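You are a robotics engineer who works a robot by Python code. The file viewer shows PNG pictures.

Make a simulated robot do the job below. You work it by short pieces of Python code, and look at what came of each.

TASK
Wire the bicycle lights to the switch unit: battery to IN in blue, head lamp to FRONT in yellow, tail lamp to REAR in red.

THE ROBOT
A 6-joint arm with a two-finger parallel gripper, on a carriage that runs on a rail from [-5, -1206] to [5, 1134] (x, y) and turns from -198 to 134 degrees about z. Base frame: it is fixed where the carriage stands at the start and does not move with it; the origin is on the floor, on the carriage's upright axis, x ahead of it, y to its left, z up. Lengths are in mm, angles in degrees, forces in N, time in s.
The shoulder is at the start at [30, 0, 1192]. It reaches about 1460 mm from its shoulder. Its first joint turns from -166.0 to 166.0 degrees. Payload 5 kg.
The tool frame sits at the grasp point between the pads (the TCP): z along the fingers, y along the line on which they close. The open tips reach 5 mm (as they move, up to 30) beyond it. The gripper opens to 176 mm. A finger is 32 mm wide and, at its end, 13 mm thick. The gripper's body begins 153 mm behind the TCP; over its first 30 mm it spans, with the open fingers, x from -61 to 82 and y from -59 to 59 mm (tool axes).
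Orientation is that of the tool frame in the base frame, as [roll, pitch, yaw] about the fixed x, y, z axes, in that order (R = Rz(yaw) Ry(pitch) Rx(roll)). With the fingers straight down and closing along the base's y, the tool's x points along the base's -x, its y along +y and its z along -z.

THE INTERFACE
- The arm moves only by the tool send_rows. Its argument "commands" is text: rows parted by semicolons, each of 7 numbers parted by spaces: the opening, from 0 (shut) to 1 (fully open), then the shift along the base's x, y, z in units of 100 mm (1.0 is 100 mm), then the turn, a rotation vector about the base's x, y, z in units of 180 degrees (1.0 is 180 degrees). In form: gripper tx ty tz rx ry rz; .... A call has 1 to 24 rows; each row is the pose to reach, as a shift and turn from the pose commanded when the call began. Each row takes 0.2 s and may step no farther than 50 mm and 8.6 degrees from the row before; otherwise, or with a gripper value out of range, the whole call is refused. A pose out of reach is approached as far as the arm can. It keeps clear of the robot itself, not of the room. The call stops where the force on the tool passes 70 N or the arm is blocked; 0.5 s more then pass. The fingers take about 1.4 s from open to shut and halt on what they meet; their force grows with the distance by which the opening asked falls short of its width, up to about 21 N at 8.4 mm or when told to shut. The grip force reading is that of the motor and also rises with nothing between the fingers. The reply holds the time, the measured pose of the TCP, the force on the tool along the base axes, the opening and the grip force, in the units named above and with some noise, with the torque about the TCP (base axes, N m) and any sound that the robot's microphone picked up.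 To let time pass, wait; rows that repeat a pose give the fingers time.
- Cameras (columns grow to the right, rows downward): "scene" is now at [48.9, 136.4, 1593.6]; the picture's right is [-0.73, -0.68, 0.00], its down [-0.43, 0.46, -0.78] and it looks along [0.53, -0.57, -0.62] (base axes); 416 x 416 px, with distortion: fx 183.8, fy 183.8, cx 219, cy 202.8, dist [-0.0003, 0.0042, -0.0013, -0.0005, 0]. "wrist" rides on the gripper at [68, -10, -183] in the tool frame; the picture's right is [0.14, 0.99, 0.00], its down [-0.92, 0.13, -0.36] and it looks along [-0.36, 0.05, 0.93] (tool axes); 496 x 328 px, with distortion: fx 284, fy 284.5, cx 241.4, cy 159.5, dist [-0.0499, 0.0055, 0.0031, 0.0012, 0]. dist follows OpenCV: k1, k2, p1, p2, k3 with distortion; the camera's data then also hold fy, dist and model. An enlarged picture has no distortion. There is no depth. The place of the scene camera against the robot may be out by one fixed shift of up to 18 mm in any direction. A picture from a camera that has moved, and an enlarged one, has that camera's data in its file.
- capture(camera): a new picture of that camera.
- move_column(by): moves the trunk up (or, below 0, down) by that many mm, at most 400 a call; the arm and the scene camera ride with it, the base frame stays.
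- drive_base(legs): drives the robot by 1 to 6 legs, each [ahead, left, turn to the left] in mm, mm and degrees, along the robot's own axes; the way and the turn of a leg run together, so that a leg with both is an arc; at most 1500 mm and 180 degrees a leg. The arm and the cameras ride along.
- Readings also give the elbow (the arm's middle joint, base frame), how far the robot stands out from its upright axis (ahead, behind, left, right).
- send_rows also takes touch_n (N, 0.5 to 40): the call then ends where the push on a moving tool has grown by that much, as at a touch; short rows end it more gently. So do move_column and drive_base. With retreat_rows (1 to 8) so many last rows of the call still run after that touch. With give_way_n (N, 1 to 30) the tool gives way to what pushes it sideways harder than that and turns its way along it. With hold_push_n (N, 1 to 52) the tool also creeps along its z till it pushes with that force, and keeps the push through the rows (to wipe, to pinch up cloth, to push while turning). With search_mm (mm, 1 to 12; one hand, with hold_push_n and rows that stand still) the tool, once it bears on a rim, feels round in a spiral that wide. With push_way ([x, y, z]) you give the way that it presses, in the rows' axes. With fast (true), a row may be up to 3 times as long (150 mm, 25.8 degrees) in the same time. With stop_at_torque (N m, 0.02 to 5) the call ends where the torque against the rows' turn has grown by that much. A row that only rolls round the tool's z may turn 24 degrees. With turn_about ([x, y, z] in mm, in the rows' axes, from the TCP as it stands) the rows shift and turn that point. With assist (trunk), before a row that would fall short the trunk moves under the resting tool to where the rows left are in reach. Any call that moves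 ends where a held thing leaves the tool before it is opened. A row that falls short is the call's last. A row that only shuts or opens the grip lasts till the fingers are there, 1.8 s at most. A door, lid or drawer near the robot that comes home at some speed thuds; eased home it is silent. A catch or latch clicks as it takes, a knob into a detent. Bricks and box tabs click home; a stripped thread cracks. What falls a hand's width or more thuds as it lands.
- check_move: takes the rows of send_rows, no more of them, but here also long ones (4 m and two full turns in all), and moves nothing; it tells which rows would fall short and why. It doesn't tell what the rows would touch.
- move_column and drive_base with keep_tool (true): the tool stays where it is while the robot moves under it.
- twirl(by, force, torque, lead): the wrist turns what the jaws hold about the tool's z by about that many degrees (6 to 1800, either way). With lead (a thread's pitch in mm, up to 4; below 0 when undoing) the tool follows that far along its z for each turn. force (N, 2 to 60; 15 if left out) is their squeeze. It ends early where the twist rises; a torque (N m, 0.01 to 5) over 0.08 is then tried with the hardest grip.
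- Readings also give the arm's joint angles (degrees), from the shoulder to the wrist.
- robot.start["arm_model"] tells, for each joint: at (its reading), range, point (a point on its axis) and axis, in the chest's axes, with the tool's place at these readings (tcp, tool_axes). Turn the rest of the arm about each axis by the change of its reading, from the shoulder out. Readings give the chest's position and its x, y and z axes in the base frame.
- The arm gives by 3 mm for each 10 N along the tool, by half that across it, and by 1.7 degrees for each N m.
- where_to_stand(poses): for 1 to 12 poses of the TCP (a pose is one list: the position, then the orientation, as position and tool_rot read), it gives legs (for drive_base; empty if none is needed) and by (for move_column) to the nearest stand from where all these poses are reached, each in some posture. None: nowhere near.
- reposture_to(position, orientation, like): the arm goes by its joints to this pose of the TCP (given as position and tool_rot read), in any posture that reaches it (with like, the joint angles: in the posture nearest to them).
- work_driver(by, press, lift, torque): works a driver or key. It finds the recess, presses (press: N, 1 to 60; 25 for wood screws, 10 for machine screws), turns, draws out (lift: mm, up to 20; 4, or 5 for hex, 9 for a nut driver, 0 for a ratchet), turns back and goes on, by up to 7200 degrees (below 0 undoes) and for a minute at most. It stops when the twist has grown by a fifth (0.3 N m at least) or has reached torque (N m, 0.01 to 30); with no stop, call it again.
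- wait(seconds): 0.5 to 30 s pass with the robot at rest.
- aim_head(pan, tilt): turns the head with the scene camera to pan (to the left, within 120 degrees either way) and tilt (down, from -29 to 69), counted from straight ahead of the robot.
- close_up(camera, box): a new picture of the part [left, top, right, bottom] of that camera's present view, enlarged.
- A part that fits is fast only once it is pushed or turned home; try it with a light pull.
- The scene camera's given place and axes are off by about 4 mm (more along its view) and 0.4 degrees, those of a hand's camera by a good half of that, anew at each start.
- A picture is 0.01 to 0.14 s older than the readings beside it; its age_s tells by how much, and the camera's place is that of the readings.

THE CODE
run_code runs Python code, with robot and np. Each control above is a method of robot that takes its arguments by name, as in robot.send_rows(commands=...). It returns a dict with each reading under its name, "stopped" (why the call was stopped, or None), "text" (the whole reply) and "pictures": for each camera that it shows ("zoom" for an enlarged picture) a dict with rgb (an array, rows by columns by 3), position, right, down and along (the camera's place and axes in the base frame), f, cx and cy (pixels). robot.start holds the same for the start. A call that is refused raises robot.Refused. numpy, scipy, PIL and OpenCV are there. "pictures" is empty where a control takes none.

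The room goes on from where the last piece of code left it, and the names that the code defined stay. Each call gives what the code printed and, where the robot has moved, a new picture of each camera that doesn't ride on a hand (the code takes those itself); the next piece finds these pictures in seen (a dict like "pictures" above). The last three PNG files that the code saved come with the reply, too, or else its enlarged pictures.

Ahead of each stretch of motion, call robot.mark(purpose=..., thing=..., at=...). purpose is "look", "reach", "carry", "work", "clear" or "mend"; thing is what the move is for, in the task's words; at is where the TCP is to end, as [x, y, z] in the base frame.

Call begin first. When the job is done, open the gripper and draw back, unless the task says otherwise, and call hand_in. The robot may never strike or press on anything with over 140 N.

Request:
begin()

```text
The code runs in /workdir/runs/start0.
time: 0.0
position: [406.0, -647.7, 1302.1]
tool_rot: [180.0, 0.0, -179.9]
contact_force: [0.1, -0.6, -0.1]
ft_torque: [0.0, 0.02, -0.02]
width: 176.0
grip_force: 0.1
joint angles: [59.9, 23.3, 0.0, 89.1, 0.0, 67.6, -60.0]
elbow: [182.4, -257.8, 1772.1]
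trunk travel left (down, up): [-159.0, 191.0]
robot x, y, heading: [-1.2, -0.8, 0.3]
stands out: [470.0, 247.0, 1364.0, 1437.0]
chest position: [0.3, -0.6, 1191.3]
chest axes: [[1.0, 0.0, 0.0], [0.0, 1.0, 0.0], [0.0, 0.0, 1.0]]
head pan, tilt: [-46.9, 38.7]
at 0 s; pictures: scene
```

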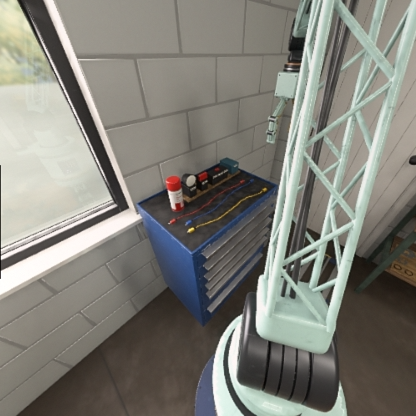

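```python
import pprint
from PIL import Image
s=robot.start
for k,v in s.items():
    if k!='pictures': print(k, v)
print({k:{a:b for a,b in v.items() if a!='rgb'} for k,v in s['pictures'].items()})
r=robot.close_up(camera='scene',box=[150,140,280,250])
z0=r['pictures']['zoom']
print({a:b for a,b in z0.items() if a!='rgb'}, z0['rgb'].shape)
Image.fromarray(z0['rgb']).save('z0.png')
r=robot.capture(camera='wrist')
w0=r['pictures']['wrist']
print({a:b for a,b in w0.items() if a!='rgb'})
Image.fromarray(w0['rgb']).resize((992,656),Image.LANCZOS).save('w0.png')
```

```text
stopped None
text time: 0.0
position: [406.0, -647.7, 1302.1]
tool_rot: [180.0, 0.0, -179.9]
contact_force: [0.1, -0.6, -0.1]
ft_torque: [0.0, 0.02, -0.02]
width: 176.0
grip_force: 0.1
joint angles: [59.9, 23.3, 0.0, 89.1, 0.0, 67.6, -60.0]
elbow: [182.4, -257.8, 1772.1]
trunk travel left (down, up): [-159.0, 191.0]
robot x, y, heading: [-1.2, -0.8, 0.3]
stands out: [470.0, 247.0, 1364.0, 1437.0]
chest position: [0.3, -0.6, 1191.3]
chest axes: [[1.0, 0.0, 0.0], [0.0, 1.0, 0.0], [0.0, 0.0, 1.0]]
head pan, tilt: [-46.9, 38.7]
time 0.0
position [406.0, -647.7, 1302.1]
tool_rot [180.0, 0.0, -179.9]
contact_force [0.1, -0.6, -0.1]
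ft_torque [0.0, 0.02, -0.02]
width 176.0
grip_force 0.1
joint angles [59.9, 23.3, 0.0, 89.1, 0.0, 67.6, -60.0]
elbow [182.4, -257.8, 1772.1]
trunk travel left (down, up) [-159.0, 191.0]
robot x, y, heading [-1.2, -0.8, 0.3]
stands out [470.0, 247.0, 1364.0, 1437.0]
chest position [0.3, -0.6, 1191.3]
chest axes [[1.0, 0.0, 0.0], [0.0, 1.0, 0.0], [0.0, 0.0, 1.0]]
head pan, tilt [-46.9, 38.7]
arm_model {'at': [59.94, 23.29, 0.0, 89.1, 0.02, 67.6, -59.97], 'range': [[-164.0, 164.0], [-84.0, 118.0], [0.0, 0.0], [2.0, 147.0], [-164.0, 164.0], [-115.0, 115.0], [-172.0, 172.0]], 'point': [[30.0, 0.0, -178.0], [30.0, 0.0, 0.0], [68.6, -66.7, 179.0], [179.4, -258.1, 578.9], [257.7, -393.4, 563.1], [405.8, -649.4, 441.3], [405.8, -649.4, 371.3]], 'axis': [[0.0, 0.0, -1.0], [0.8655, 0.5009, 0.0], [0.0, 0.0, 0.0], [0.8655, 0.5009, 0.0], [0.4631, -0.8003, -0.3809], [0.8656, 0.5008, 0.0003], [0.0003, 0.0001, -1.0]], 'slides': [False, False, False, False, False, False, False], 'tcp': [405.9, -649.3, 108.3], 'tool_axes': [[-1.0, -0.0004, -0.0003], [-0.0004, 1.0, 0.0001], [0.0003, 0.0001, -1.0]]}
{'scene': {'position': array([  48.9,  136.4, 1593.6]), 'right': array([-0.7302, -0.6832,  0.    ]), 'down': array([-0.4269,  0.4563, -0.7807]), 'along': array([ 0.5334, -0.5701, -0.6249]), 'f': 183.8, 'cx': 219.0, 'cy': 202.8, 'fy': 183.8, 'dist': array([-0.0003,  0.0042, -0.0013, -0.0005,  0.    ]), 'model': 'radial', 'age_s': 0.128}, 'wrist': {'position': array([ 338.4, -659.9, 1483.2]), 'right': array([-0.1387,  0.9904,  0.0013]), 'down': array([0.9231, 0.1288, 0.3623]), 'along': array([ 0.3587,  0.0515, -0.932 ]), 'f': 284.0, 'cx': 241.4, 'cy': 159.5, 'fy': 284.5, 'dist': array([-0.0499,  0.0055,  0.0031,  0.0012,  0.    ]), 'model': 'radial', 'age_s': 0.115}}
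{'position': array([  48.9,  136.4, 1593.6]), 'right': array([-0.7302, -0.6832,  0.    ]), 'down': array([-0.4269,  0.4563, -0.7807]), 'along': array([ 0.5334, -0.5701, -0.6249]), 'f': 587.5, 'cx': 220.5, 'cy': 232.5, 'age_s': 0.128} (416, 416, 3)
{'position': array([ 338.4, -659.9, 1483.2]), 'right': array([-0.1387,  0.9904,  0.0013]), 'down': array([0.9231, 0.1288, 0.3623]), 'along': array([ 0.3587,  0.0515, -0.932 ]), 'f': 284.0, 'cx': 241.4, 'cy': 159.5, 'fy': 284.5, 'dist': array([-0.0499,  0.0055,  0.0031,  0.0012,  0.    ]), 'model': 'radial', 'age_s': 0.115}
at 0 s; pictures: z0.png, w0.png
```

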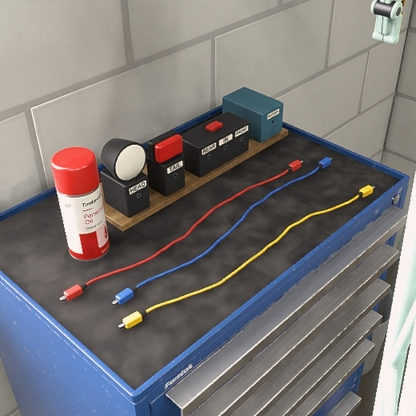

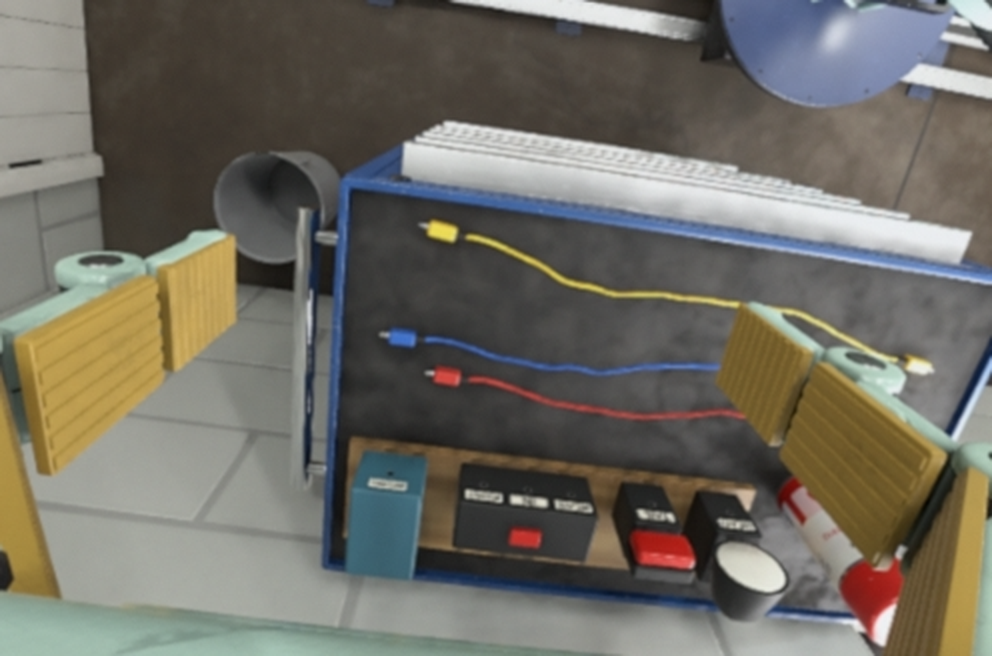

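```python
import cv2
def zoom(cam,box,name=None,up=2):
    r=robot.close_up(camera=cam,box=[int(b) for b in box]); z=r['pictures']['zoom']
    if name:
        im=Image.fromarray(z['rgb']); im=im.resize((im.width*up,im.height*up),Image.LANCZOS); im.save(name)
    print(name,z['rgb'].shape,{a:b for a,b in z.items() if a in('f','cx','cy')})
    return z
za=zoom('scene',[178,150,248,220],'za.png')
zb=zoom('wrist',[165,205,305,300],'zb.png')
zc=zoom('wrist',[285,215,425,310],'zc.png')
```

```text
za.png (416, 416, 3) {'f': 1091.8, 'cx': 243.6, 'cy': 313.4}
zb.png (324, 496, 3) {'f': 955.7, 'cx': 270.3, 'cy': -153.0}
zc.png (324, 496, 3) {'f': 934.6, 'cx': -134.4, 'cy': -182.6}
at 0 s; pictures: za.png, zb.png, zc.png
```

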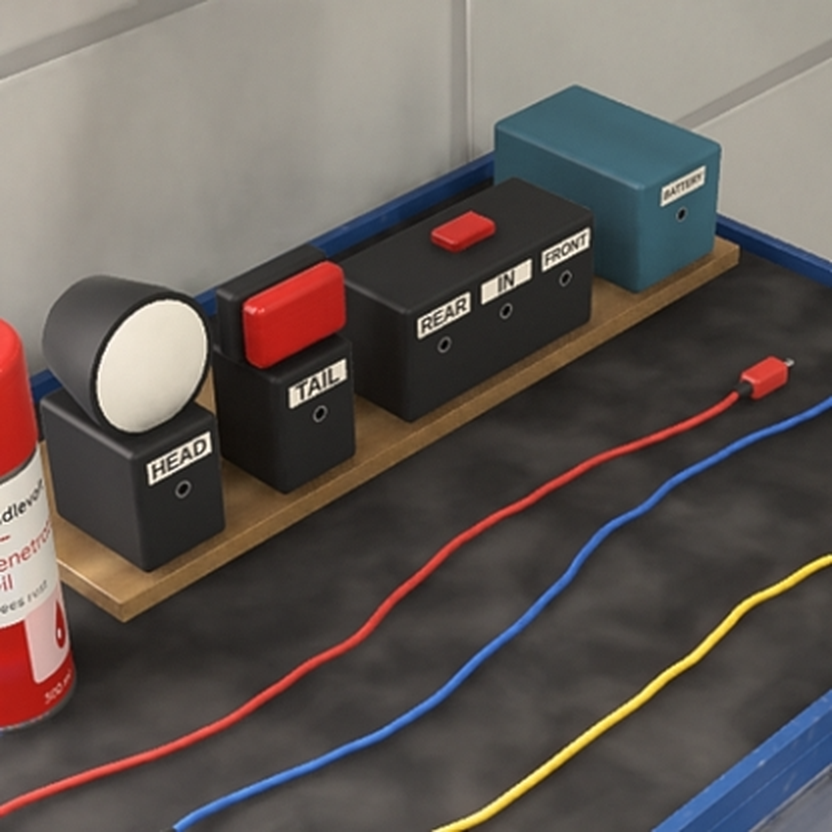

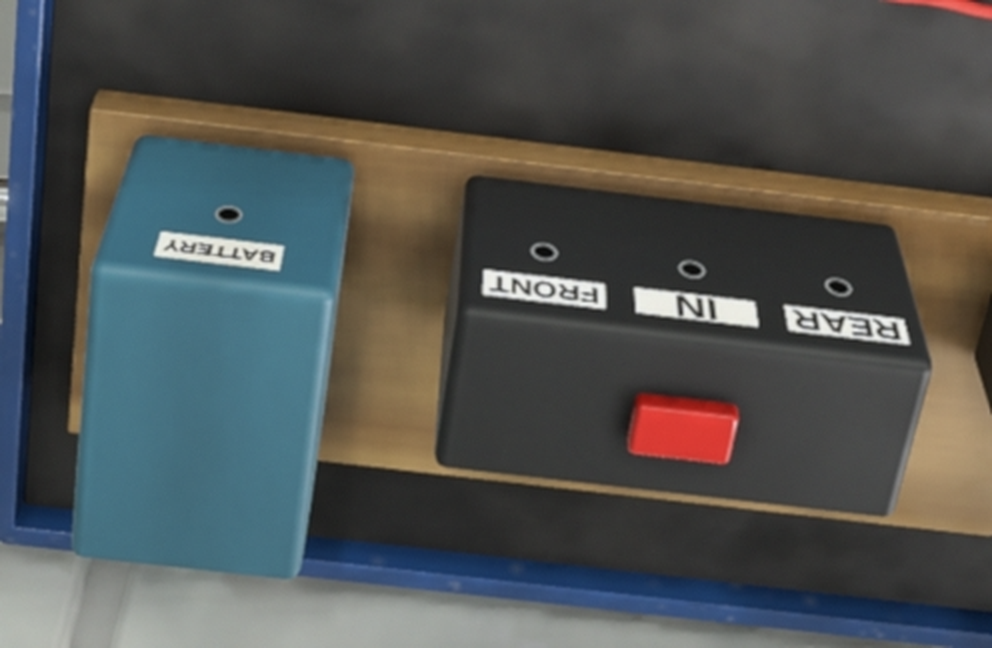

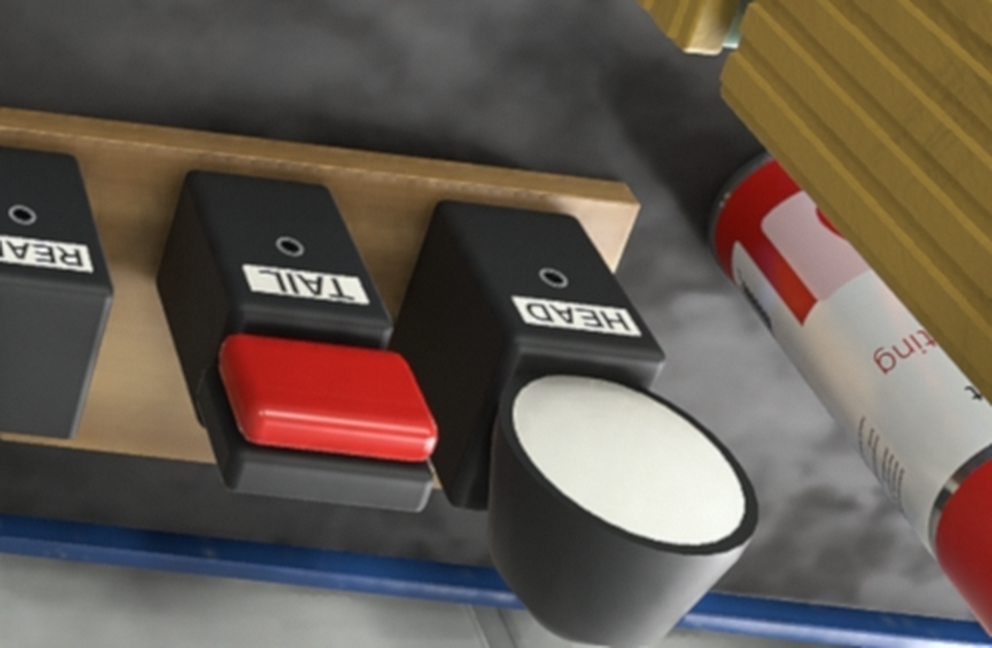

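```python
zd=zoom('wrist',[180,100,290,200],'zd.png')
ze=zoom('scene',[155,180,225,250],'ze.png')
zf=zoom('scene',[215,150,285,220],'zf.png')
```

```text
zd.png (324, 496, 3) {'f': 917.5, 'cx': 269.0, 'cy': 193.4}
ze.png (416, 416, 3) {'f': 1091.8, 'cx': 380.2, 'cy': 135.1}
zf.png (416, 416, 3) {'f': 1091.8, 'cx': 23.7, 'cy': 313.4}
at 0 s; pictures: zd.png, ze.png, zf.png
```

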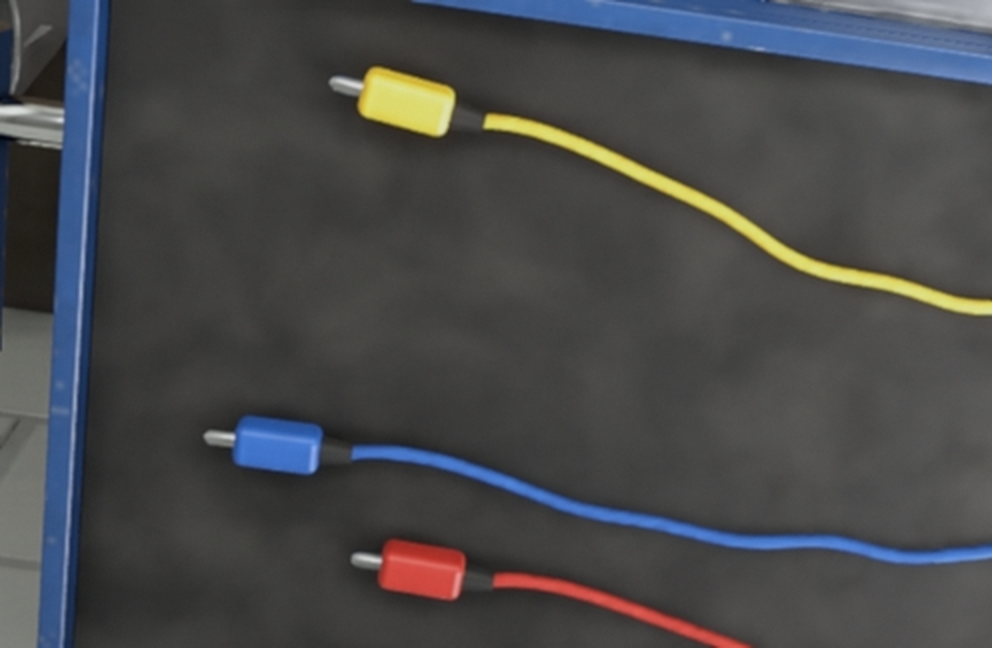

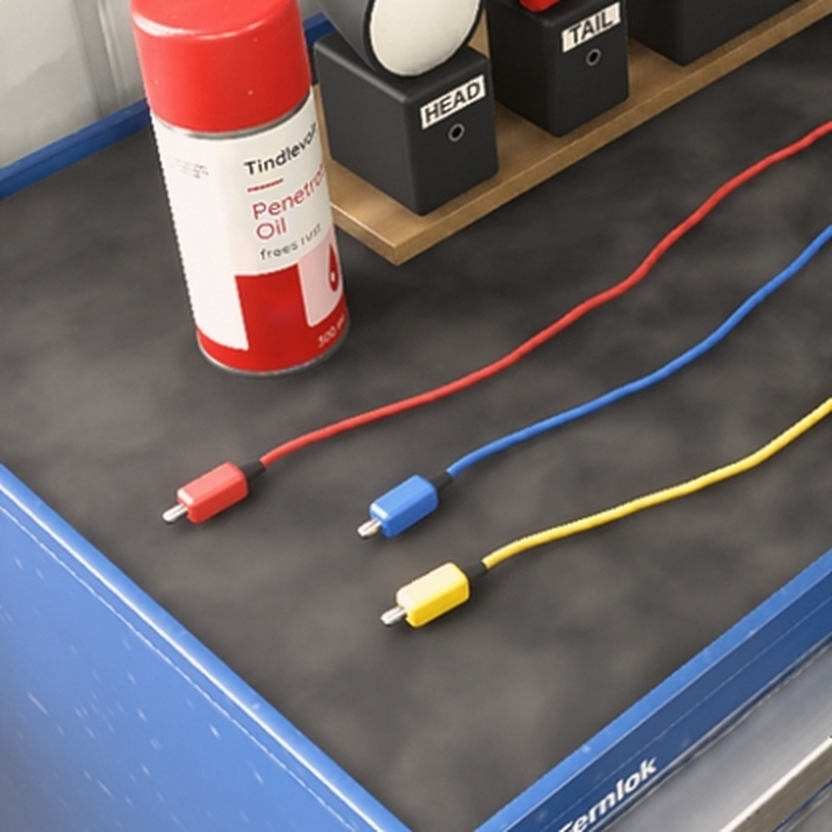

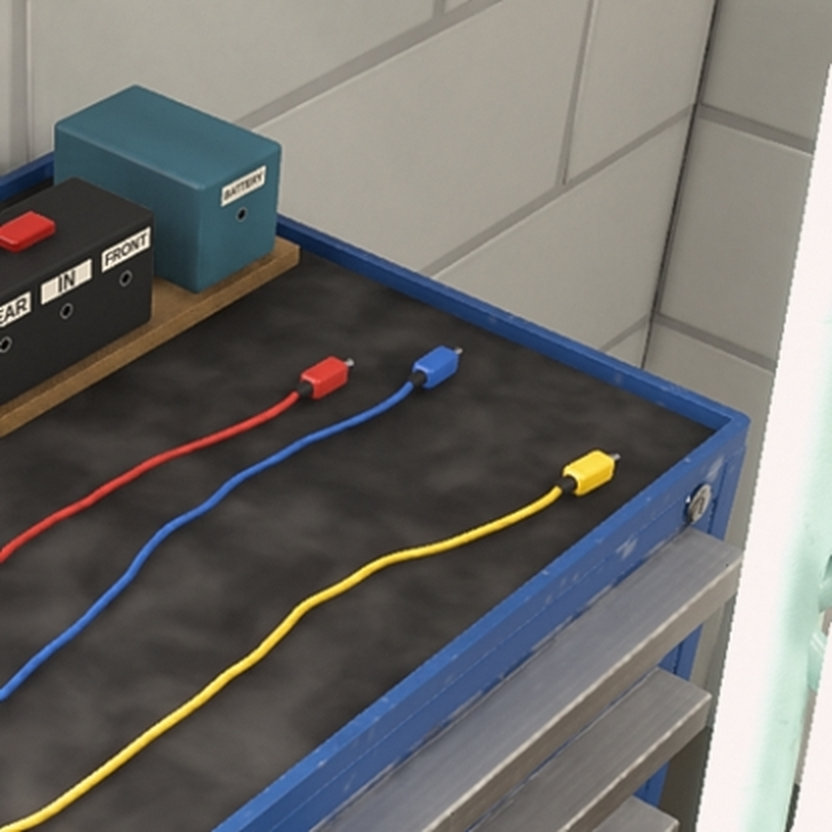

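```python
np.set_printoptions(precision=2,suppress=True)
def ray(z,u,v,up=2):
    u=(u+0.5)/up-0.5; v=(v+0.5)/up-0.5
    x=(u-z['cx'])/z['f']; y=(v-z['cy'])/z.get('fy',z['f'])
    if z.get('dist') is not None:
        K=np.array([[z['f'],0,z['cx']],[0,z['fy'],z['cy']],[0,0,1]])
        x,y=cv2.undistortPoints(np.array([[[u,v]]],float),K,np.array(z['dist']))[0,0]
    d=x*np.array(z['right'])+y*np.array(z['down'])+np.array(z['along'])
    return np.array(z['position'],float), d/np.linalg.norm(d)
def tri(rays):
    A=np.zeros((3,3));b=np.zeros(3)
    for p,d in rays:
        M=np.eye(3)-np.outer(d,d);A+=M;b+=M@p
    X=np.linalg.solve(A,b)
    return X,[np.linalg.norm(np.cross(X-p,d)) for p,d in rays]
def onz(r,h):
    p,d=r; return p+d*(h-p[2])/d[2]
def proj(z,X,up=2):
    q=np.array(X,float)-z['position']; x=q@z['right']/(q@z['along']); y=q@z['down']/(q@z['along'])
    return np.array([(x*z['f']+z['cx']+.5)*up-.5,(y*z.get('fy',z['f'])+z['cy']+.5)*up-.5])
P={'BAT':[(za,681,214),(zb,228.5,214)],'FRONT':[(za,565,278),(zb,544,251.5)],'IN':[(za,506,311),(zb,691.5,269)],'REAR':[(za,444,344),(zb,838,287)],
'TAIL':[(za,319.5,413.5),(zc,289.5,246)],'HEAD':[(za,182.5,489),(zc,553,277.5)],
'Yr':[(zf,589,470),(zd,406,101)],'Br':[(zf,435,366),(zd,277,445)],'Rr':[(zf,324,377),(zd,422,570)],
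'Yrc':[(zf,559,490),(zd,485,122)],'Brc':[(zf,411,385),(zd,352,453)],'Rrc':[(zf,298,396),(zd,494,580)]}
for k,v in P.items():
    X,e=tri([ray(*a) for a in v]); print(k,X,np.round(e,1))
```

```text
BAT [ 684.72 -699.6  1034.98] [5.2 5.2]
FRONT [ 687.13 -609.06 1032.59] [5.4 5.4]
IN [ 688.29 -565.81 1031.28] [5.3 5.3]
REAR [ 689.33 -522.34 1030.77] [5.5 5.5]
TAIL [ 690.88 -439.77 1028.91] [5.5 5.5]
HEAD [ 692.39 -356.68 1027.54] [5.5 5.5]
Yr [ 451.6  -679.21  993.08] [1.9 1.9]
Br [ 558.48 -704.58  993.76] [3.3 3.3]
Rr [ 594.17 -658.1   992.51] [3.8 3.8]
Yrc [ 454.54 -657.41  991.17] [1.6 1.6]
Brc [ 558.21 -682.9   992.53] [3. 3.]
Rrc [ 594.55 -636.42  991.31] [3.3 3.3]
at 0 s; pictures: none, as the robot has not moved
```

```python
zg=zoom('scene',[240,65,325,150],'zg.png')
zh=zoom('wrist',[340,130,496,290],'zh.png')
zi=zoom('wrist',[0,100,150,250],'zi.png')
for k,(u,v) in {'Rl':(212,493),'Rlc':(262,463),'Rlt':(165,518),'Bl':(404,506),'Blc':(450,473),'Blt':(361,534),'Yl':(433,595),'Ylc':(484,564),'Ylt':(383,620)}.items():
    print(k,onz(ray(ze,u,v),990))
print('can',onz(ray(ze,273,325),983))
```

```text
zg.png (416, 416, 3) {'f': 900.0, 'cx': -103.0, 'cy': 673.1}
zh.png (324, 496, 3) {'f': 553.0, 'cx': -33.0, 'cy': 61.1}
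zi.png (324, 496, 3) {'f': 590.0, 'cx': 564.3, 'cy': 130.3}
Rl [ 626.03 -165.16  990.  ]
Rlc [ 625.51 -188.89  990.  ]
Rlt [ 627.97 -144.52  990.  ]
Bl [ 565.43 -212.01  990.  ]
Blc [ 566.44 -236.34  990.  ]
Blt [ 565.71 -190.95  990.  ]
Yl [ 521.17 -189.29  990.  ]
Ylc [ 519.24 -212.79  990.  ]
Ylt [ 525.06 -168.6   990.  ]
can [ 698.95 -248.45  983.  ]
at 0 s; pictures: zg.png, zh.png, zi.png
```

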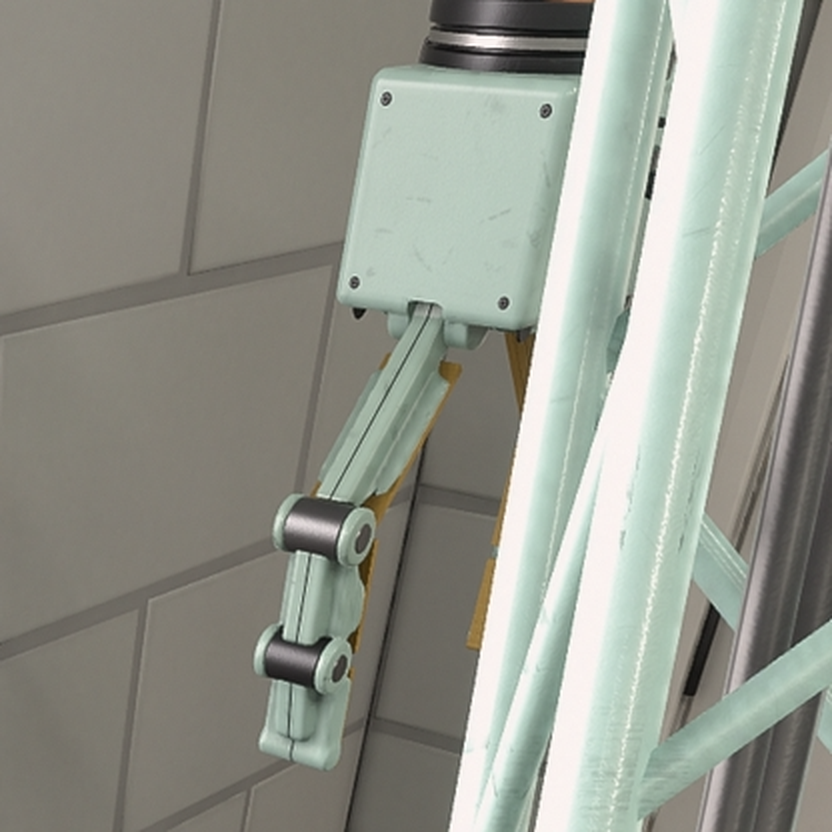

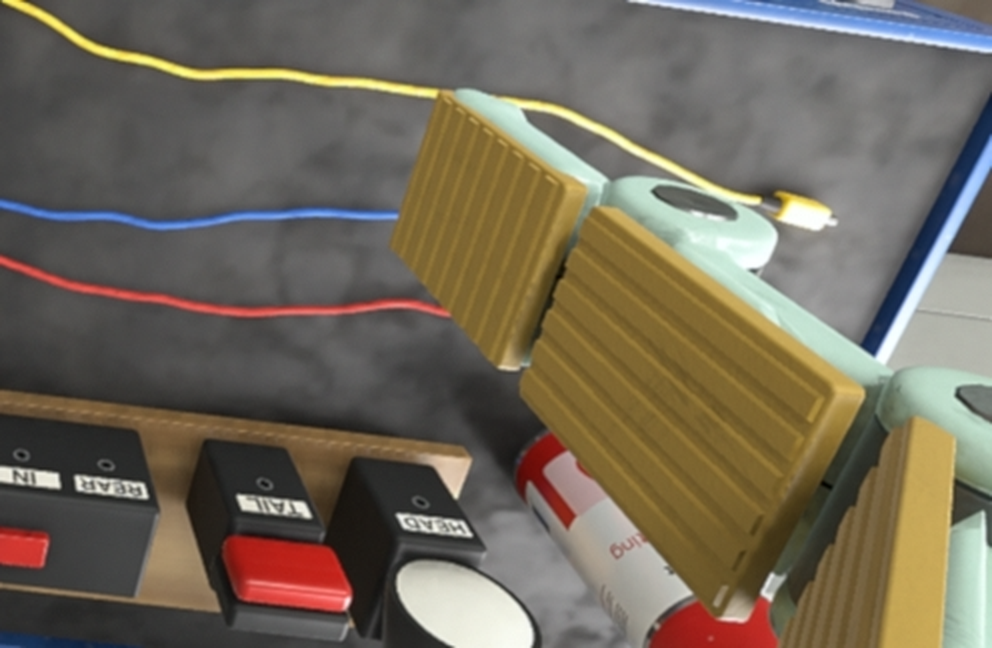

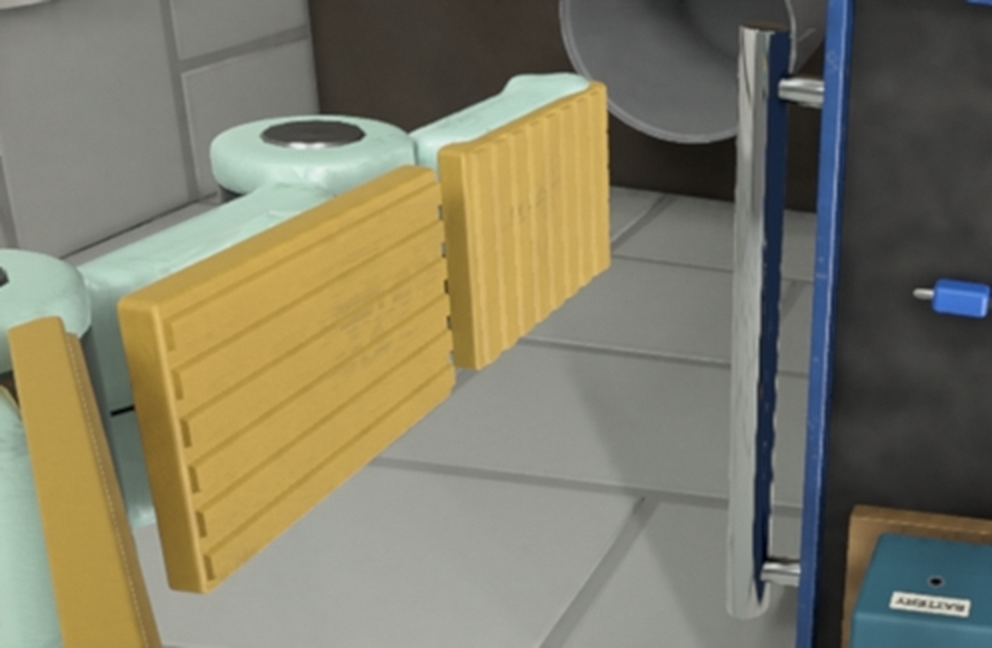

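```python
for i in range(4):
    r=robot.capture(camera='wrist'); w=r['pictures']['wrist']
    print({k:v for k,v in r.items() if k not in('pictures',)}); print(w['position'],w['right']*100,w['along']*100)
print(robot.check_move(commands="0.3 1.5 -0.5 -1.8 0 0 -0.5")['text'])
```

```text
{'stopped': None, 'text': 'taken', 'taken': ''}
[ 338.4 -659.9 1483.2] [-13.87  99.04   0.13] [ 35.87   5.15 -93.2 ]
{'stopped': None, 'text': 'taken', 'taken': ''}
[ 338.4 -659.9 1483.2] [-13.87  99.04   0.13] [ 35.87   5.15 -93.2 ]
{'stopped': None, 'text': 'taken', 'taken': ''}
[ 338.4 -659.9 1483.2] [-13.87  99.04   0.13] [ 35.87   5.15 -93.2 ]
{'stopped': None, 'text': 'taken', 'taken': ''}
[ 338.4 -659.9 1483.2] [-13.87  99.04   0.13] [ 35.87   5.15 -93.2 ]
every row is in reach
at 0 s; pictures: scene
```

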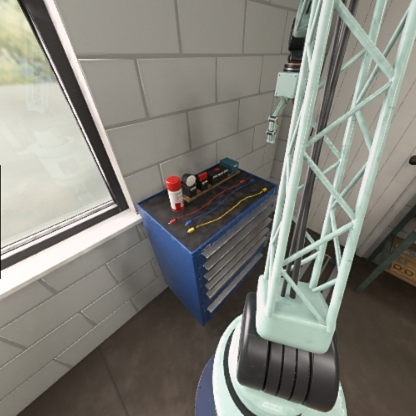

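```python
from scipy.spatial.transform import Rotation as Rot
from scipy.interpolate import PchipInterpolator, CubicSpline
def Ryaw(y): return Rot.from_euler('xyz',[180,0,y],degrees=True).as_matrix()
cmd={'p':np.array([406.3,-650.0,1300.0]),'yaw':180.0,'g':176.0}
log=[]
def camR(z): return np.array([z['right'],z['down'],z['along']]).T
def show(r):
    print({k:r[k] for k in('stopped','time','position','tool_rot','contact_force','ft_torque','width','grip_force') if k in r})
    known=('time','position','tool_rot','contact_force','ft_torque','width','grip_force','joint angles','elbow','trunk travel','robot x','stands out','chest ','head pan')
    for l in r['text'].split('\n'):
        if not l.startswith(known): print('   >',l)
def rows_for(ways,vmax=42.,wmax=7.5,nmin=2,gfrac=0.8):
    # ways: list of (x,y,z,yaw,g); smooth curve from the commanded pose
    W=np.array([list(cmd['p'])+[cmd['yaw'],cmd['g']]]+[list(w) for w in ways],float)
    d=np.maximum(np.linalg.norm(np.diff(W[:,:3],axis=0),axis=1)/vmax,np.abs(np.diff(W[:,3]))/wmax); d=np.maximum(d,1e-3)
    t=np.r_[0,np.cumsum(d)]
    f=PchipInterpolator(t,W,axis=0)
    tt=np.linspace(0,t[-1],800); Q=f(tt)
    dd=np.maximum(np.linalg.norm(np.diff(Q[:,:3],axis=0),axis=1)/vmax,np.abs(np.diff(Q[:,3]))/wmax)+1e-9
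    S=np.r_[0,np.cumsum(dd)]
    n=nmin
    while True:
        w=np.minimum(1,np.minimum(np.arange(1,n+1),np.arange(n,0,-1))/2.6)
        if w.sum()>=S[-1]: break
        n+=1
    s=np.cumsum(w)/w.sum()*S[-1]
    return f(np.interp(s,S,tt))
def fmt(Q):
    return '; '.join('%.4f %.4f %.4f %.4f 0 0 %.5f'%(np.clip(q[4]/176,0,1),*((q[:3]-cmd['p'])/100),(q[3]-cmd['yaw'])/180) for q in Q)
def send(Q,**kw):
    Q=np.array(Q,float)
    for i in range(0,len(Q),24):
        q=Q[i:i+24]
        r=robot.send_rows(commands=fmt(q),**kw)
        cmd['p']=q[-1,:3].copy();cmd['yaw']=q[-1,3];cmd['g']=q[-1,4]
        log.append((dict(cmd),{k:v for k,v in r.items() if k!='pictures'}))
        if r['stopped']: break
    show(r); return r
def go(ways,vmax=42.,wmax=7.5,nmin=2,**kw): return send(rows_for(ways,vmax,wmax,nmin),**kw)
def wrist(name=None):
    w=robot.capture(camera='wrist')['pictures']['wrist']
    if name: Image.fromarray(w['rgb']).resize((992,656),Image.LANCZOS).save(name)
    return w
robot.mark(purpose='reach',thing="blue lead's first plug",at=[558,-699,1018])
r=go([(558,-699,1085,90,32)])
print(r['text'], r['pictures'].keys())
w1=wrist('w1.png'); print(w1['position'],camR(w1)*100)
```

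```text
{'stopped': None, 'time': 3.3, 'position': [557.3, -697.8, 1085.3], 'tool_rot': [-179.8, 0.0, 90.0], 'contact_force': [-0.4, 0.9, 0.3], 'ft_torque': [-0.04, -0.03, -0.02], 'width': 32.4, 'grip_force': 0.0}
   > joints allow a turn about the tool's z of: [130.0, -210.0]
time: 3.3
position: [557.3, -697.8, 1085.3]
tool_rot: [-179.8, 0.0, 90.0]
contact_force: [-0.4, 0.9, 0.3]
ft_torque: [-0.04, -0.03, -0.02]
width: 32.4
grip_force: 0.0
joint angles: [52.8, 41.5, 0.0, 83.1, -0.3, 55.6, 37.3]
elbow: [312.7, -372.6, 1648.8]
joints allow a turn about the tool's z of: [130.0, -210.0]
trunk travel left (down, up): [-159.0, 191.0]
robot x, y, heading: [-1.2, -0.8, 0.3]
stands out: [628.0, 247.0, 1364.0, 1437.0]
chest position: [0.2, -0.5, 1191.3]
chest axes: [[1.0, 0.0, 0.0001], [0.0, 1.0, -0.0001], [-0.0001, 0.0001, 1.0]]
head pan, tilt: [-46.9, 38.7] dict_keys([])
[ 549.2 -631.5 1268.1] [[ 99.01  13.21   4.55]
 [ 13.97 -92.35 -35.75]
 [ -0.52  36.02 -93.28]]
at 3 s; pictures: scene, w1.png
```

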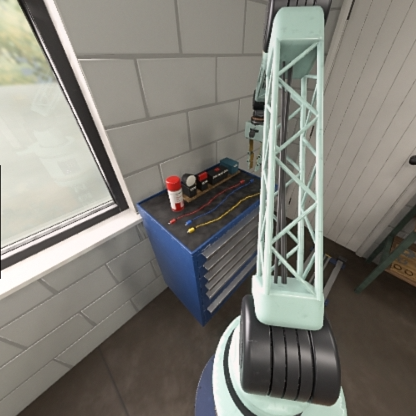

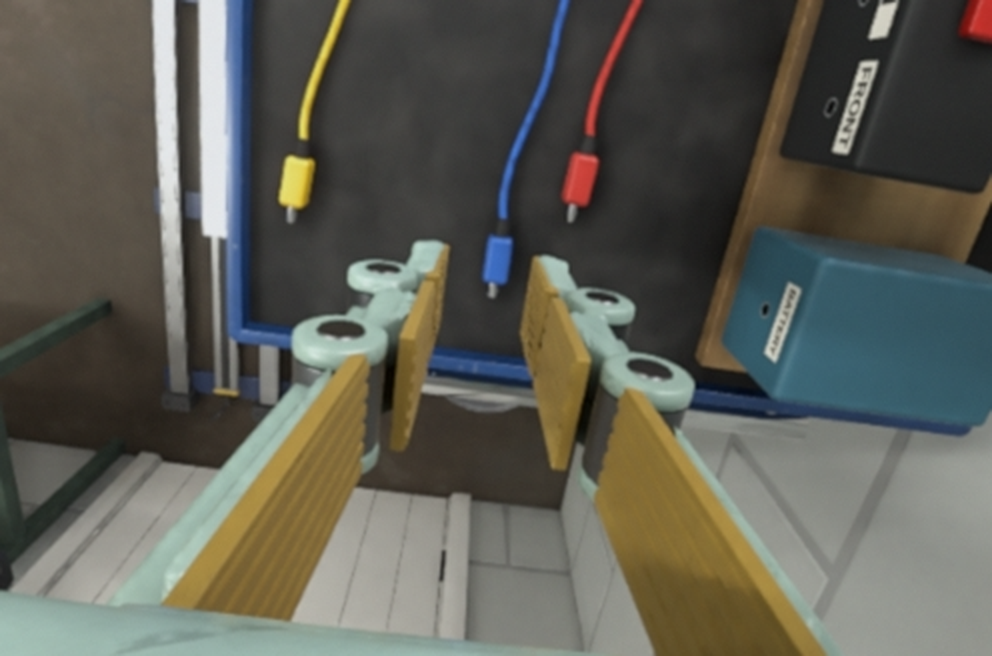

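```python
z1a=zoom('wrist',[195,95,320,178],'z1a.png')
z1b=zoom('wrist',[130,20,320,146],'z1b.png')
z1c=zoom('wrist',[330,0,496,190],'z1c.png')
```

```text
z1a.png (324, 496, 3) {'f': 1104.3, 'cx': 184.8, 'cy': 252.4}
z1b.png (324, 496, 3) {'f': 711.0, 'cx': 290.8, 'cy': 358.0}
z1c.png (324, 496, 3) {'f': 459.4, 'cx': 56.6, 'cy': 274.4}
at 3 s; pictures: z1a.png, z1b.png, z1c.png
```

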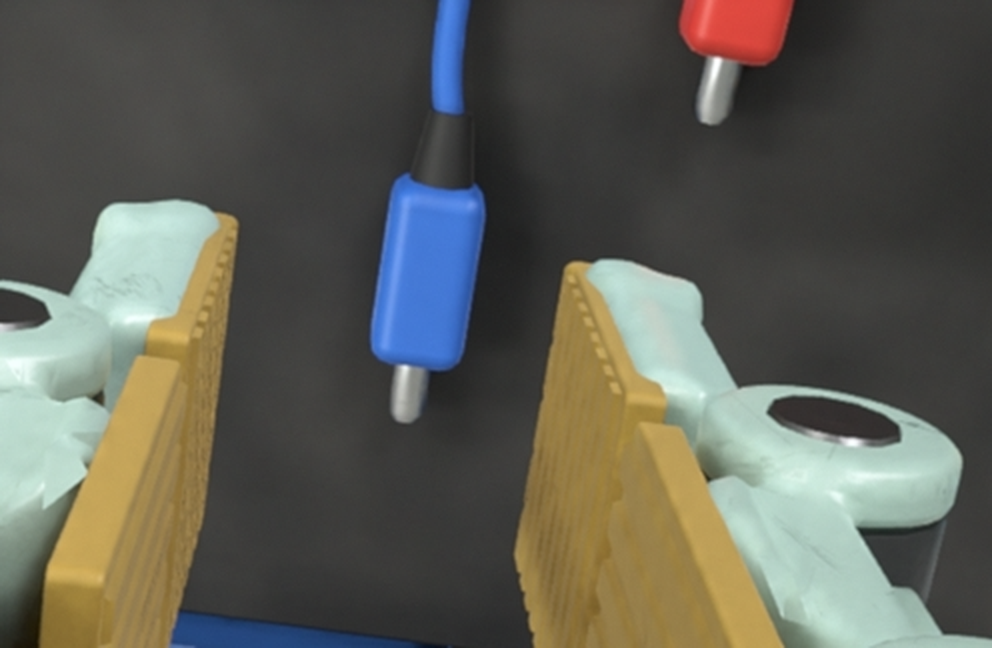

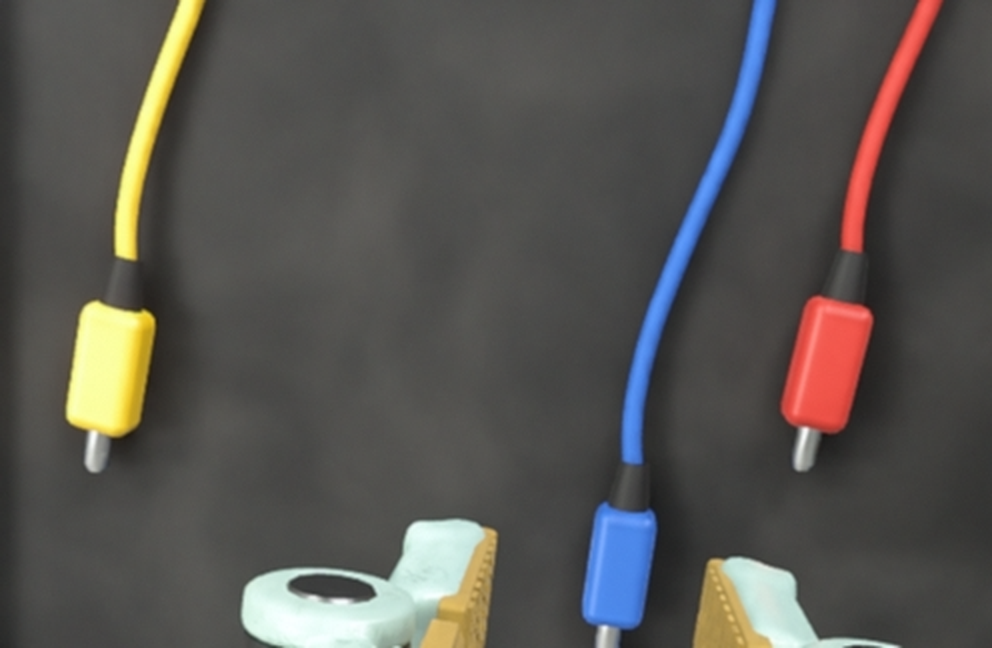

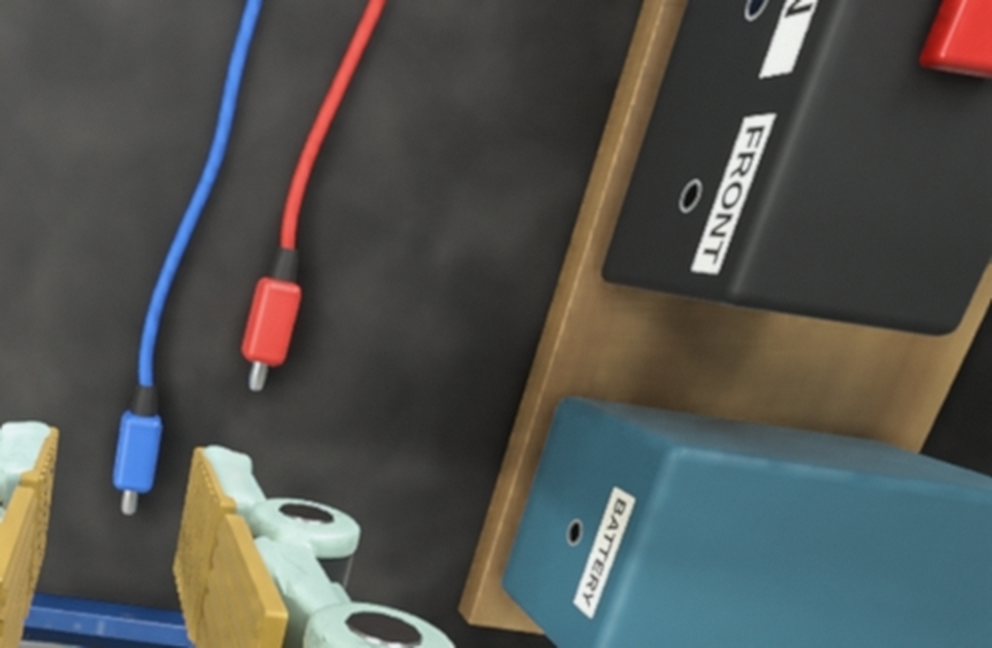

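```python
from scipy.optimize import least_squares
Rtc=Rot.from_matrix([Ryaw(180).T@camR(w0),Ryaw(90).T@camR(w1)]).mean().as_matrix()
print(Rtc*100, Rot.from_matrix((Ryaw(180).T@camR(w0))@(Ryaw(90).T@camR(w1)).T).as_rotvec(degrees=True))
ptc=np.array([68,-9.6,-183.])
def toolpose(z):
    R=camR(z)@Rtc.T; return z['position']-R@ptc,R
for w in(w0,w1):
    p,R=toolpose(w);print(p,Rot.from_matrix(R).as_euler('xyz',degrees=True))
def toolray(z,u,v):
    p,d=ray(z,u,v); T,R=toolpose(z); return R.T@(p-T),R.T@d
def onax(r,i,h):
    p,d=r; return p+d*(h-p[i])/d[i]
for a,y in[((zi,606,85),-88),((zi,610,266),-88),((zh,440,92),88),((zh,389,245),88)]: print(onax(toolray(*a),1,y))
for a,x in[((z1a,238,217),16),((z1a,566,265),16),((z1a,515,555),-16),((z1a,205,505),-16)]: print(onax(toolray(*a),0,x),onax(toolray(*a),2,29))
P['BAT'].append((z1c,574.5,532));P['FRONT'].append((z1c,690.5,195.5))
P['Yr'].append((z1b,111,369));P['Rr'].append((z1b,827,364));P['Br'].append((z1a,428,273))
P['Yrc'].append((z1b,126,258));P['Rrc'].append((z1b,852,250));P['Brc'].append((z1a,449,111))
P['Yrt']=[(zd,329,84),(z1b,95,472)];P['Brt']=[(zd,204,437),(z1a,404,422)];P['Rrt']=[(zd,351,560),(z1b,802,471)]
for k,v in P.items():
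    vv=[a for a in v if a[0]['rgb'].shape[1]==496]
    if len(vv)>1:
        X,e=tri([ray(*a) for a in vv]); print(k,X,np.round(e,1))
```

```text
[[ 13.92 -92.33 -35.8 ]
 [ 99.03  13.05   4.85]
 [  0.19 -36.13  93.24]] [-0.39 -0.07  0.06]
[ 406.53 -649.71 1300.29] [179.81   0.04 179.97]
[ 558.21 -699.39 1085.03] [-179.81   -0.04   90.03]
[ 14.09 -88.     5.43]
[-17.79 -88.     5.59]
[15.27 88.    2.06]
[-15.69  88.     2.54]
[ 16.   -15.47  24.16] [ 14.79 -15.61  29.  ]
[16.   16.29 23.08] [14.5  17.04 29.  ]
[-16.    16.84  27.03] [-16.79  17.09  29.  ]
[-16.   -15.42  29.61] [-15.76 -15.41  29.  ]
BAT [ 691.24 -702.39 1018.9 ] [0.7 0.7]
FRONT [ 693.97 -609.97 1015.2 ] [1.4 1.4]
Yr [ 456.02 -682.41  967.58] [1.6 1.6]
Br [ 566.27 -708.94  969.97] [1.5 1.5]
Rr [ 602.13 -660.51  969.93] [1.5 1.5]
Yrc [ 458.74 -659.62  968.13] [1.9 1.9]
Brc [ 565.82 -686.21  969.59] [1.5 1.5]
Rrc [ 602.92 -637.88  968.77] [1.6 1.6]
Yrt [ 453.76 -704.18  969.66] [1.4 1.4]
Brt [ 566.06 -730.71  971.47] [1.3 1.3]
Rrt [ 600.93 -682.63  971.77] [1.5 1.5]
at 3 s; pictures: none, as the robot has not moved
```

```python
am=robot.start['arm_model']
def fk(r):
    q=r['joint angles']; p=np.array(am['tcp'],float); R=np.array(am['tool_axes'],float).T
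    for i in range(6,-1,-1):
        ax=np.array(am['axis'][i],float)
        if np.linalg.norm(ax)<.5: continue
        M=Rot.from_rotvec(ax/np.linalg.norm(ax)*np.radians(q[i]-am['at'][i])).as_matrix()
        c=np.array(am['point'][i]); p=c+M@(p-c); R=M@R
    C=np.array(r['chest axes']).T
    return np.array(r['chest position'])+C@p, C@R
for rr,w in((robot.start,w0),(log[0][1],w1)):
    p,R=fk(rr); print(p,Rot.from_matrix(R).as_euler('xyz',degrees=True)); print((R.T@camR(w)*100).ravel(), R.T@(w['position']-p))
    R=Rot.from_euler('xyz',rr['tool_rot'],degrees=True).as_matrix(); print((R.T@camR(w)*100).ravel(), R.T@(w['position']-rr['position']))
def iswr(z): return z['rgb'].shape[1]==496
def vkey(z): return tuple(np.round(z['position'],1))
FING=[((zi,606,85),(16,-88,'o')),((zi,610,266),(-16,-88,'o')),((zh,440,92),(16,88,'o')),((zh,389,245),(-16,88,'o')),
((z1a,238,217),(16,-16.1,'c')),((z1a,566,265),(16,16.1,'c')),((z1a,515,555),(-16,16.1,'c'))]
SOCK=['BAT','FRONT','IN','REAR','TAIL','HEAD']
FLAT=['Yr','Br','Rr','Yrc','Brc','Rrc','Yrt','Brt','Rrt']
EXTRA=[]
def bundle(verbose=True):
    names=list(P); views=sorted({vkey(a[0]) for v in P.values() for a in v if iswr(a[0])})
    X0=np.array([tri([ray(*a) for a in P[k]])[0] if len(P[k])>1 else onz(ray(*P[k][0]),980) for k in names])
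    nv=len(views)
    obs=[]
    for i,k in enumerate(names):
        for a in P[k]:
            z=a[0]; p,d=ray(*a); Rc=camR(z); dc=np.linalg.solve(Rc,d)
            obs.append((i,iswr(z),views.index(vkey(z)) if iswr(z) else -1,p,Rc,dc[:2]/dc[2],(0.6 if k in SOCK else 1.2)/min(z['f'],1100)))
    def res(x):
        wt,wr,st,sr=x[0:3],x[3:6],x[6:9],x[9:12]; zo,zc_,hw,zs,zp=x[12:17]
        V=x[17:17+6*nv].reshape(nv,6); X=x[17+6*nv:].reshape(-1,3)
        Wr=Rot.from_rotvec(wr,degrees=True).as_matrix(); Sr=Rot.from_rotvec(sr,degrees=True).as_matrix(); Vr=Rot.from_rotvec(V[:,3:],degrees=True).as_matrix()
        o=[wt/np.array([1.8,1.8,2.5]),wr/0.2,st/9,sr/0.35,(V[:,:3]/0.4).ravel(),(V[:,3:]/0.1).ravel(),[(zo-4.5)/1,(zc_-29)/1.5,(hw-15.7)/0.4]]
        for i,isw,vi,p,Rc,m,sg in obs:
            if isw: c=p+Rc@wt+V[vi,:3]; R=Vr[vi]@Rc@Wr
            else: c=p+st; R=Rc@Sr
            q=R.T@(X[i]-c); o.append((q[:2]/q[2]-m)/sg)
        for a,(fx,fy,t) in FING:
            p,d=ray(*a); dc=camR(a[0]).T@d
            q=(Rtc@Wr).T@(np.array([np.sign(fx)*hw,fy,zo if t=='o' else zc_])-ptc-Rtc@wt); o.append((q[:2]/q[2]-dc[:2]/dc[2])/0.003)
        for i,k in enumerate(names):
            if k in SOCK: o.append([(X[i,2]-zs)/0.3])
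            if k in FLAT: o.append([(X[i,2]-zp)/0.5])
        for k,ax,val,sg in EXTRA:
            o.append([((zp if k=='zp' else X[names.index(k),ax])-val)/sg])
        return np.concatenate(o)
    x0=np.r_[np.zeros(12),4.5,29,15.7,1025,980,np.zeros(6*nv),X0.ravel()]
    s=least_squares(res,x0,loss='soft_l1',f_scale=2); x=s.x; sd=np.sqrt(np.diag(np.linalg.inv(s.jac.T@s.jac)))
    X=x[17+6*nv:].reshape(-1,3); SD=sd[17+6*nv:].reshape(-1,3)
    print('cost',round(s.cost,1),len(s.fun)-len(x),'wrist',x[:6],sd[:6],'scene',x[6:12],'\nzo,zc,hw,zs,zp',x[12:17],sd[12:17])
    if verbose is True: print(x[17:17+6*nv].reshape(nv,6))
    for k,a,b in zip(names,X,SD):
        if verbose is True or k in verbose: print(k,a,b)
    global CAL; CAL=x[:17]
    return dict(zip(names,X))
B=bundle()
```

```text
[ 406.57 -649.71 1299.47] [ 179.99   -0.   -179.9 ]
[ 13.7  -92.33 -35.89  99.06  12.72   5.08  -0.12 -36.24  93.2 ] [  68.2   -10.06 -183.73]
[ 13.7  -92.33 -35.88  99.06  12.72   5.09  -0.13 -36.23  93.2 ] [  67.62  -12.08 -181.1 ]
[ 558.56 -698.99 1085.04] [-179.68   -0.01   90.07]
[ 13.85 -92.36 -35.77  99.03  12.9    5.02  -0.03 -36.11  93.25] [  67.53  -10.29 -182.99]
[ 13.97 -92.35 -35.75  99.01  13.08   4.88   0.17 -36.07  93.26] [  66.3    -8.74 -182.77]
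cost 4.8 58 wrist [-0.25 -0.95  0.1   0.06 -0.1   0.07] [0.62 0.59 0.98 0.13 0.14 0.13] scene [ -1.91   5.29 -11.44  -0.39  -0.03  -0.02] 
zo,zc,hw,zs,zp [   4.27   28.98   15.68 1009.64  966.23] [0.86 1.15 0.22 2.03 1.73]
[[ 0.03 -0.07  0.01 -0.05 -0.02  0.02]
 [-0.03  0.06  0.01  0.03 -0.   -0.03]]
BAT [ 695.97 -704.61 1009.62] [1.33 0.9  2.03]
FRONT [ 696.37 -610.08 1009.65] [1.35 0.82 2.03]
IN [ 696.61 -565.32 1009.6 ] [1.41 0.92 2.04]
REAR [ 697.03 -520.53 1009.67] [1.46 0.99 2.04]
TAIL [ 697.2  -435.9  1009.64] [1.56 1.2  2.04]
HEAD [ 697.63 -351.27 1009.64] [1.7  1.47 2.05]
Yr [ 455.02 -682.66  966.23] [0.75 0.76 1.75]
Br [ 566.04 -709.88  966.22] [0.77 0.79 1.78]
Rr [ 602.23 -661.11  966.25] [0.92 0.8  1.8 ]
Yrc [ 457.67 -659.89  966.14] [0.75 0.75 1.75]
Brc [ 565.51 -686.92  966.16] [0.77 0.75 1.78]
Rrc [ 602.62 -638.35  966.17] [0.92 0.8  1.79]
Yrt [ 452.39 -704.77  966.34] [0.78 0.8  1.76]
Brt [ 565.93 -732.21  966.28] [0.78 0.85 1.78]
Rrt [ 601.5  -683.64  966.25] [0.92 0.83 1.79]
at 3 s; pictures: none, as the robot has not moved
```

```python
rt=np.array([0.1385,0.9904,0]);rt/=np.linalg.norm(rt); al=np.array([-0.3582,0.0501,0.9323]);al-=rt*(al@rt);al/=np.linalg.norm(al)
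Rtc=np.array([rt,np.cross(al,rt),al]).T; ptc=np.array([67.9,-10.0,-183.3])
B=bundle(verbose=['BAT','Br'])
def cal(z):
    z2=dict(z); Rc=camR(z)
    if iswr(z): z2['position']=z['position']+Rc@CAL[:3]; R=Rc@Rot.from_rotvec(CAL[3:6],degrees=True).as_matrix()
    else: z2['position']=z['position']+CAL[6:9]; R=Rc@Rot.from_rotvec(CAL[9:12],degrees=True).as_matrix()
    z2['right'],z2['down'],z2['along']=R.T; return z2
def projN(z,X,up=2):
    q=(np.array(X,float)-z['position'])@camR(z)
    return (np.c_[q[:,0]/q[:,2]*z['f']+z['cx'],q[:,1]/q[:,2]*z.get('fy',z['f'])+z['cy']]+.5)*up-.5
def hull(z,col,seed):
    im=cv2.resize(z['rgb'],None,fx=2,fy=2,interpolation=cv2.INTER_CUBIC).astype(float); R_,G_,B_=im[...,0],im[...,1],im[...,2]
    s={'B':B_-R_,'R':R_-G_,'Y':np.minimum(R_,G_)-B_}[col]; th={'B':50,'R':65,'Y':60}[col]
    m=(s>th).astype(np.uint8); m=cv2.morphologyEx(m,cv2.MORPH_OPEN,np.ones((3,3),np.uint8))
    n,l=cv2.connectedComponents(m); ys,xs=np.nonzero(m); j=np.argmin((xs-seed[0])**2+(ys-seed[1])**2)
    ys,xs=np.nonzero(l==l[ys[j],xs[j]]); return cv2.convexHull(np.c_[xs,ys].astype(np.int32))[:,0].astype(float)
ANG=np.linspace(0,2*np.pi,48,endpoint=False); DIRS=np.c_[np.cos(ANG),np.sin(ANG)]
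SG=np.array([[a,b,c] for a in(-1,1) for b in(-1,1) for c in(-1,1)],float)
def support(z,c,R,dim):
    C=c+(SG*(np.array(dim[:3])/2-dim[3]))@R.T; uv=projN(z,C); q=(C-z['position'])@camR(z)
    m=q[:,:2]/q[:,2:]; rad=(dim[3]*2*z['f']/q[:,2])[:,None]*np.sqrt(1+(m@DIRS.T)**2)
    return (uv@DIRS.T+rad).max(0)
def Rz(a): return Rot.from_euler('z',a,degrees=True).as_matrix()
for k in['Br','Rr','Yr']:
    H=[(cal(a[0]),(hull(a[0],k[0],a[1:])@DIRS.T).max(0)+.3) for a in P[k]]
    def f(x): return np.concatenate([support(z,x[:3]+(x[8:11] if not iswr(z) else 0),Rz(x[3]),x[4:8])-h for z,h in H]+[x[8:11]])
    s=least_squares(f,np.r_[B[k],-90,25,13,12,2,0,0,0]); print(k,s.x,np.std(s.fun))
```

```text
cost 4.8 58 wrist [-0.24 -1.17  0.33  0.06 -0.1   0.03] [0.62 0.59 0.98 0.13 0.14 0.13] scene [ -2.21   5.38 -11.74  -0.39  -0.04  -0.04] 
zo,zc,hw,zs,zp [   4.23   28.94   15.68 1009.28  965.87] [0.86 1.15 0.22 2.03 1.73]
BAT [ 695.99 -704.42 1009.26] [1.33 0.9  2.04]
Br [ 566.04 -709.78  965.86] [0.77 0.79 1.78]
Br [ 565.85 -709.75  965.58  -90.1    25.9    13.38   12.47    3.08    0.52
   -0.66    0.13] 1.362274492051839
Rr [ 602.09 -661.09  965.06  -92.73   26.01   13.92   12.03    3.52    0.45
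   -1.07    0.83] 1.0702390664308816
Yr [ 454.64 -682.66  964.81  -98.12   25.85   13.45   12.91    3.19    0.92
   -0.54    0.31] 1.2906396898740193
at 3 s; pictures: none, as the robot has not moved
```

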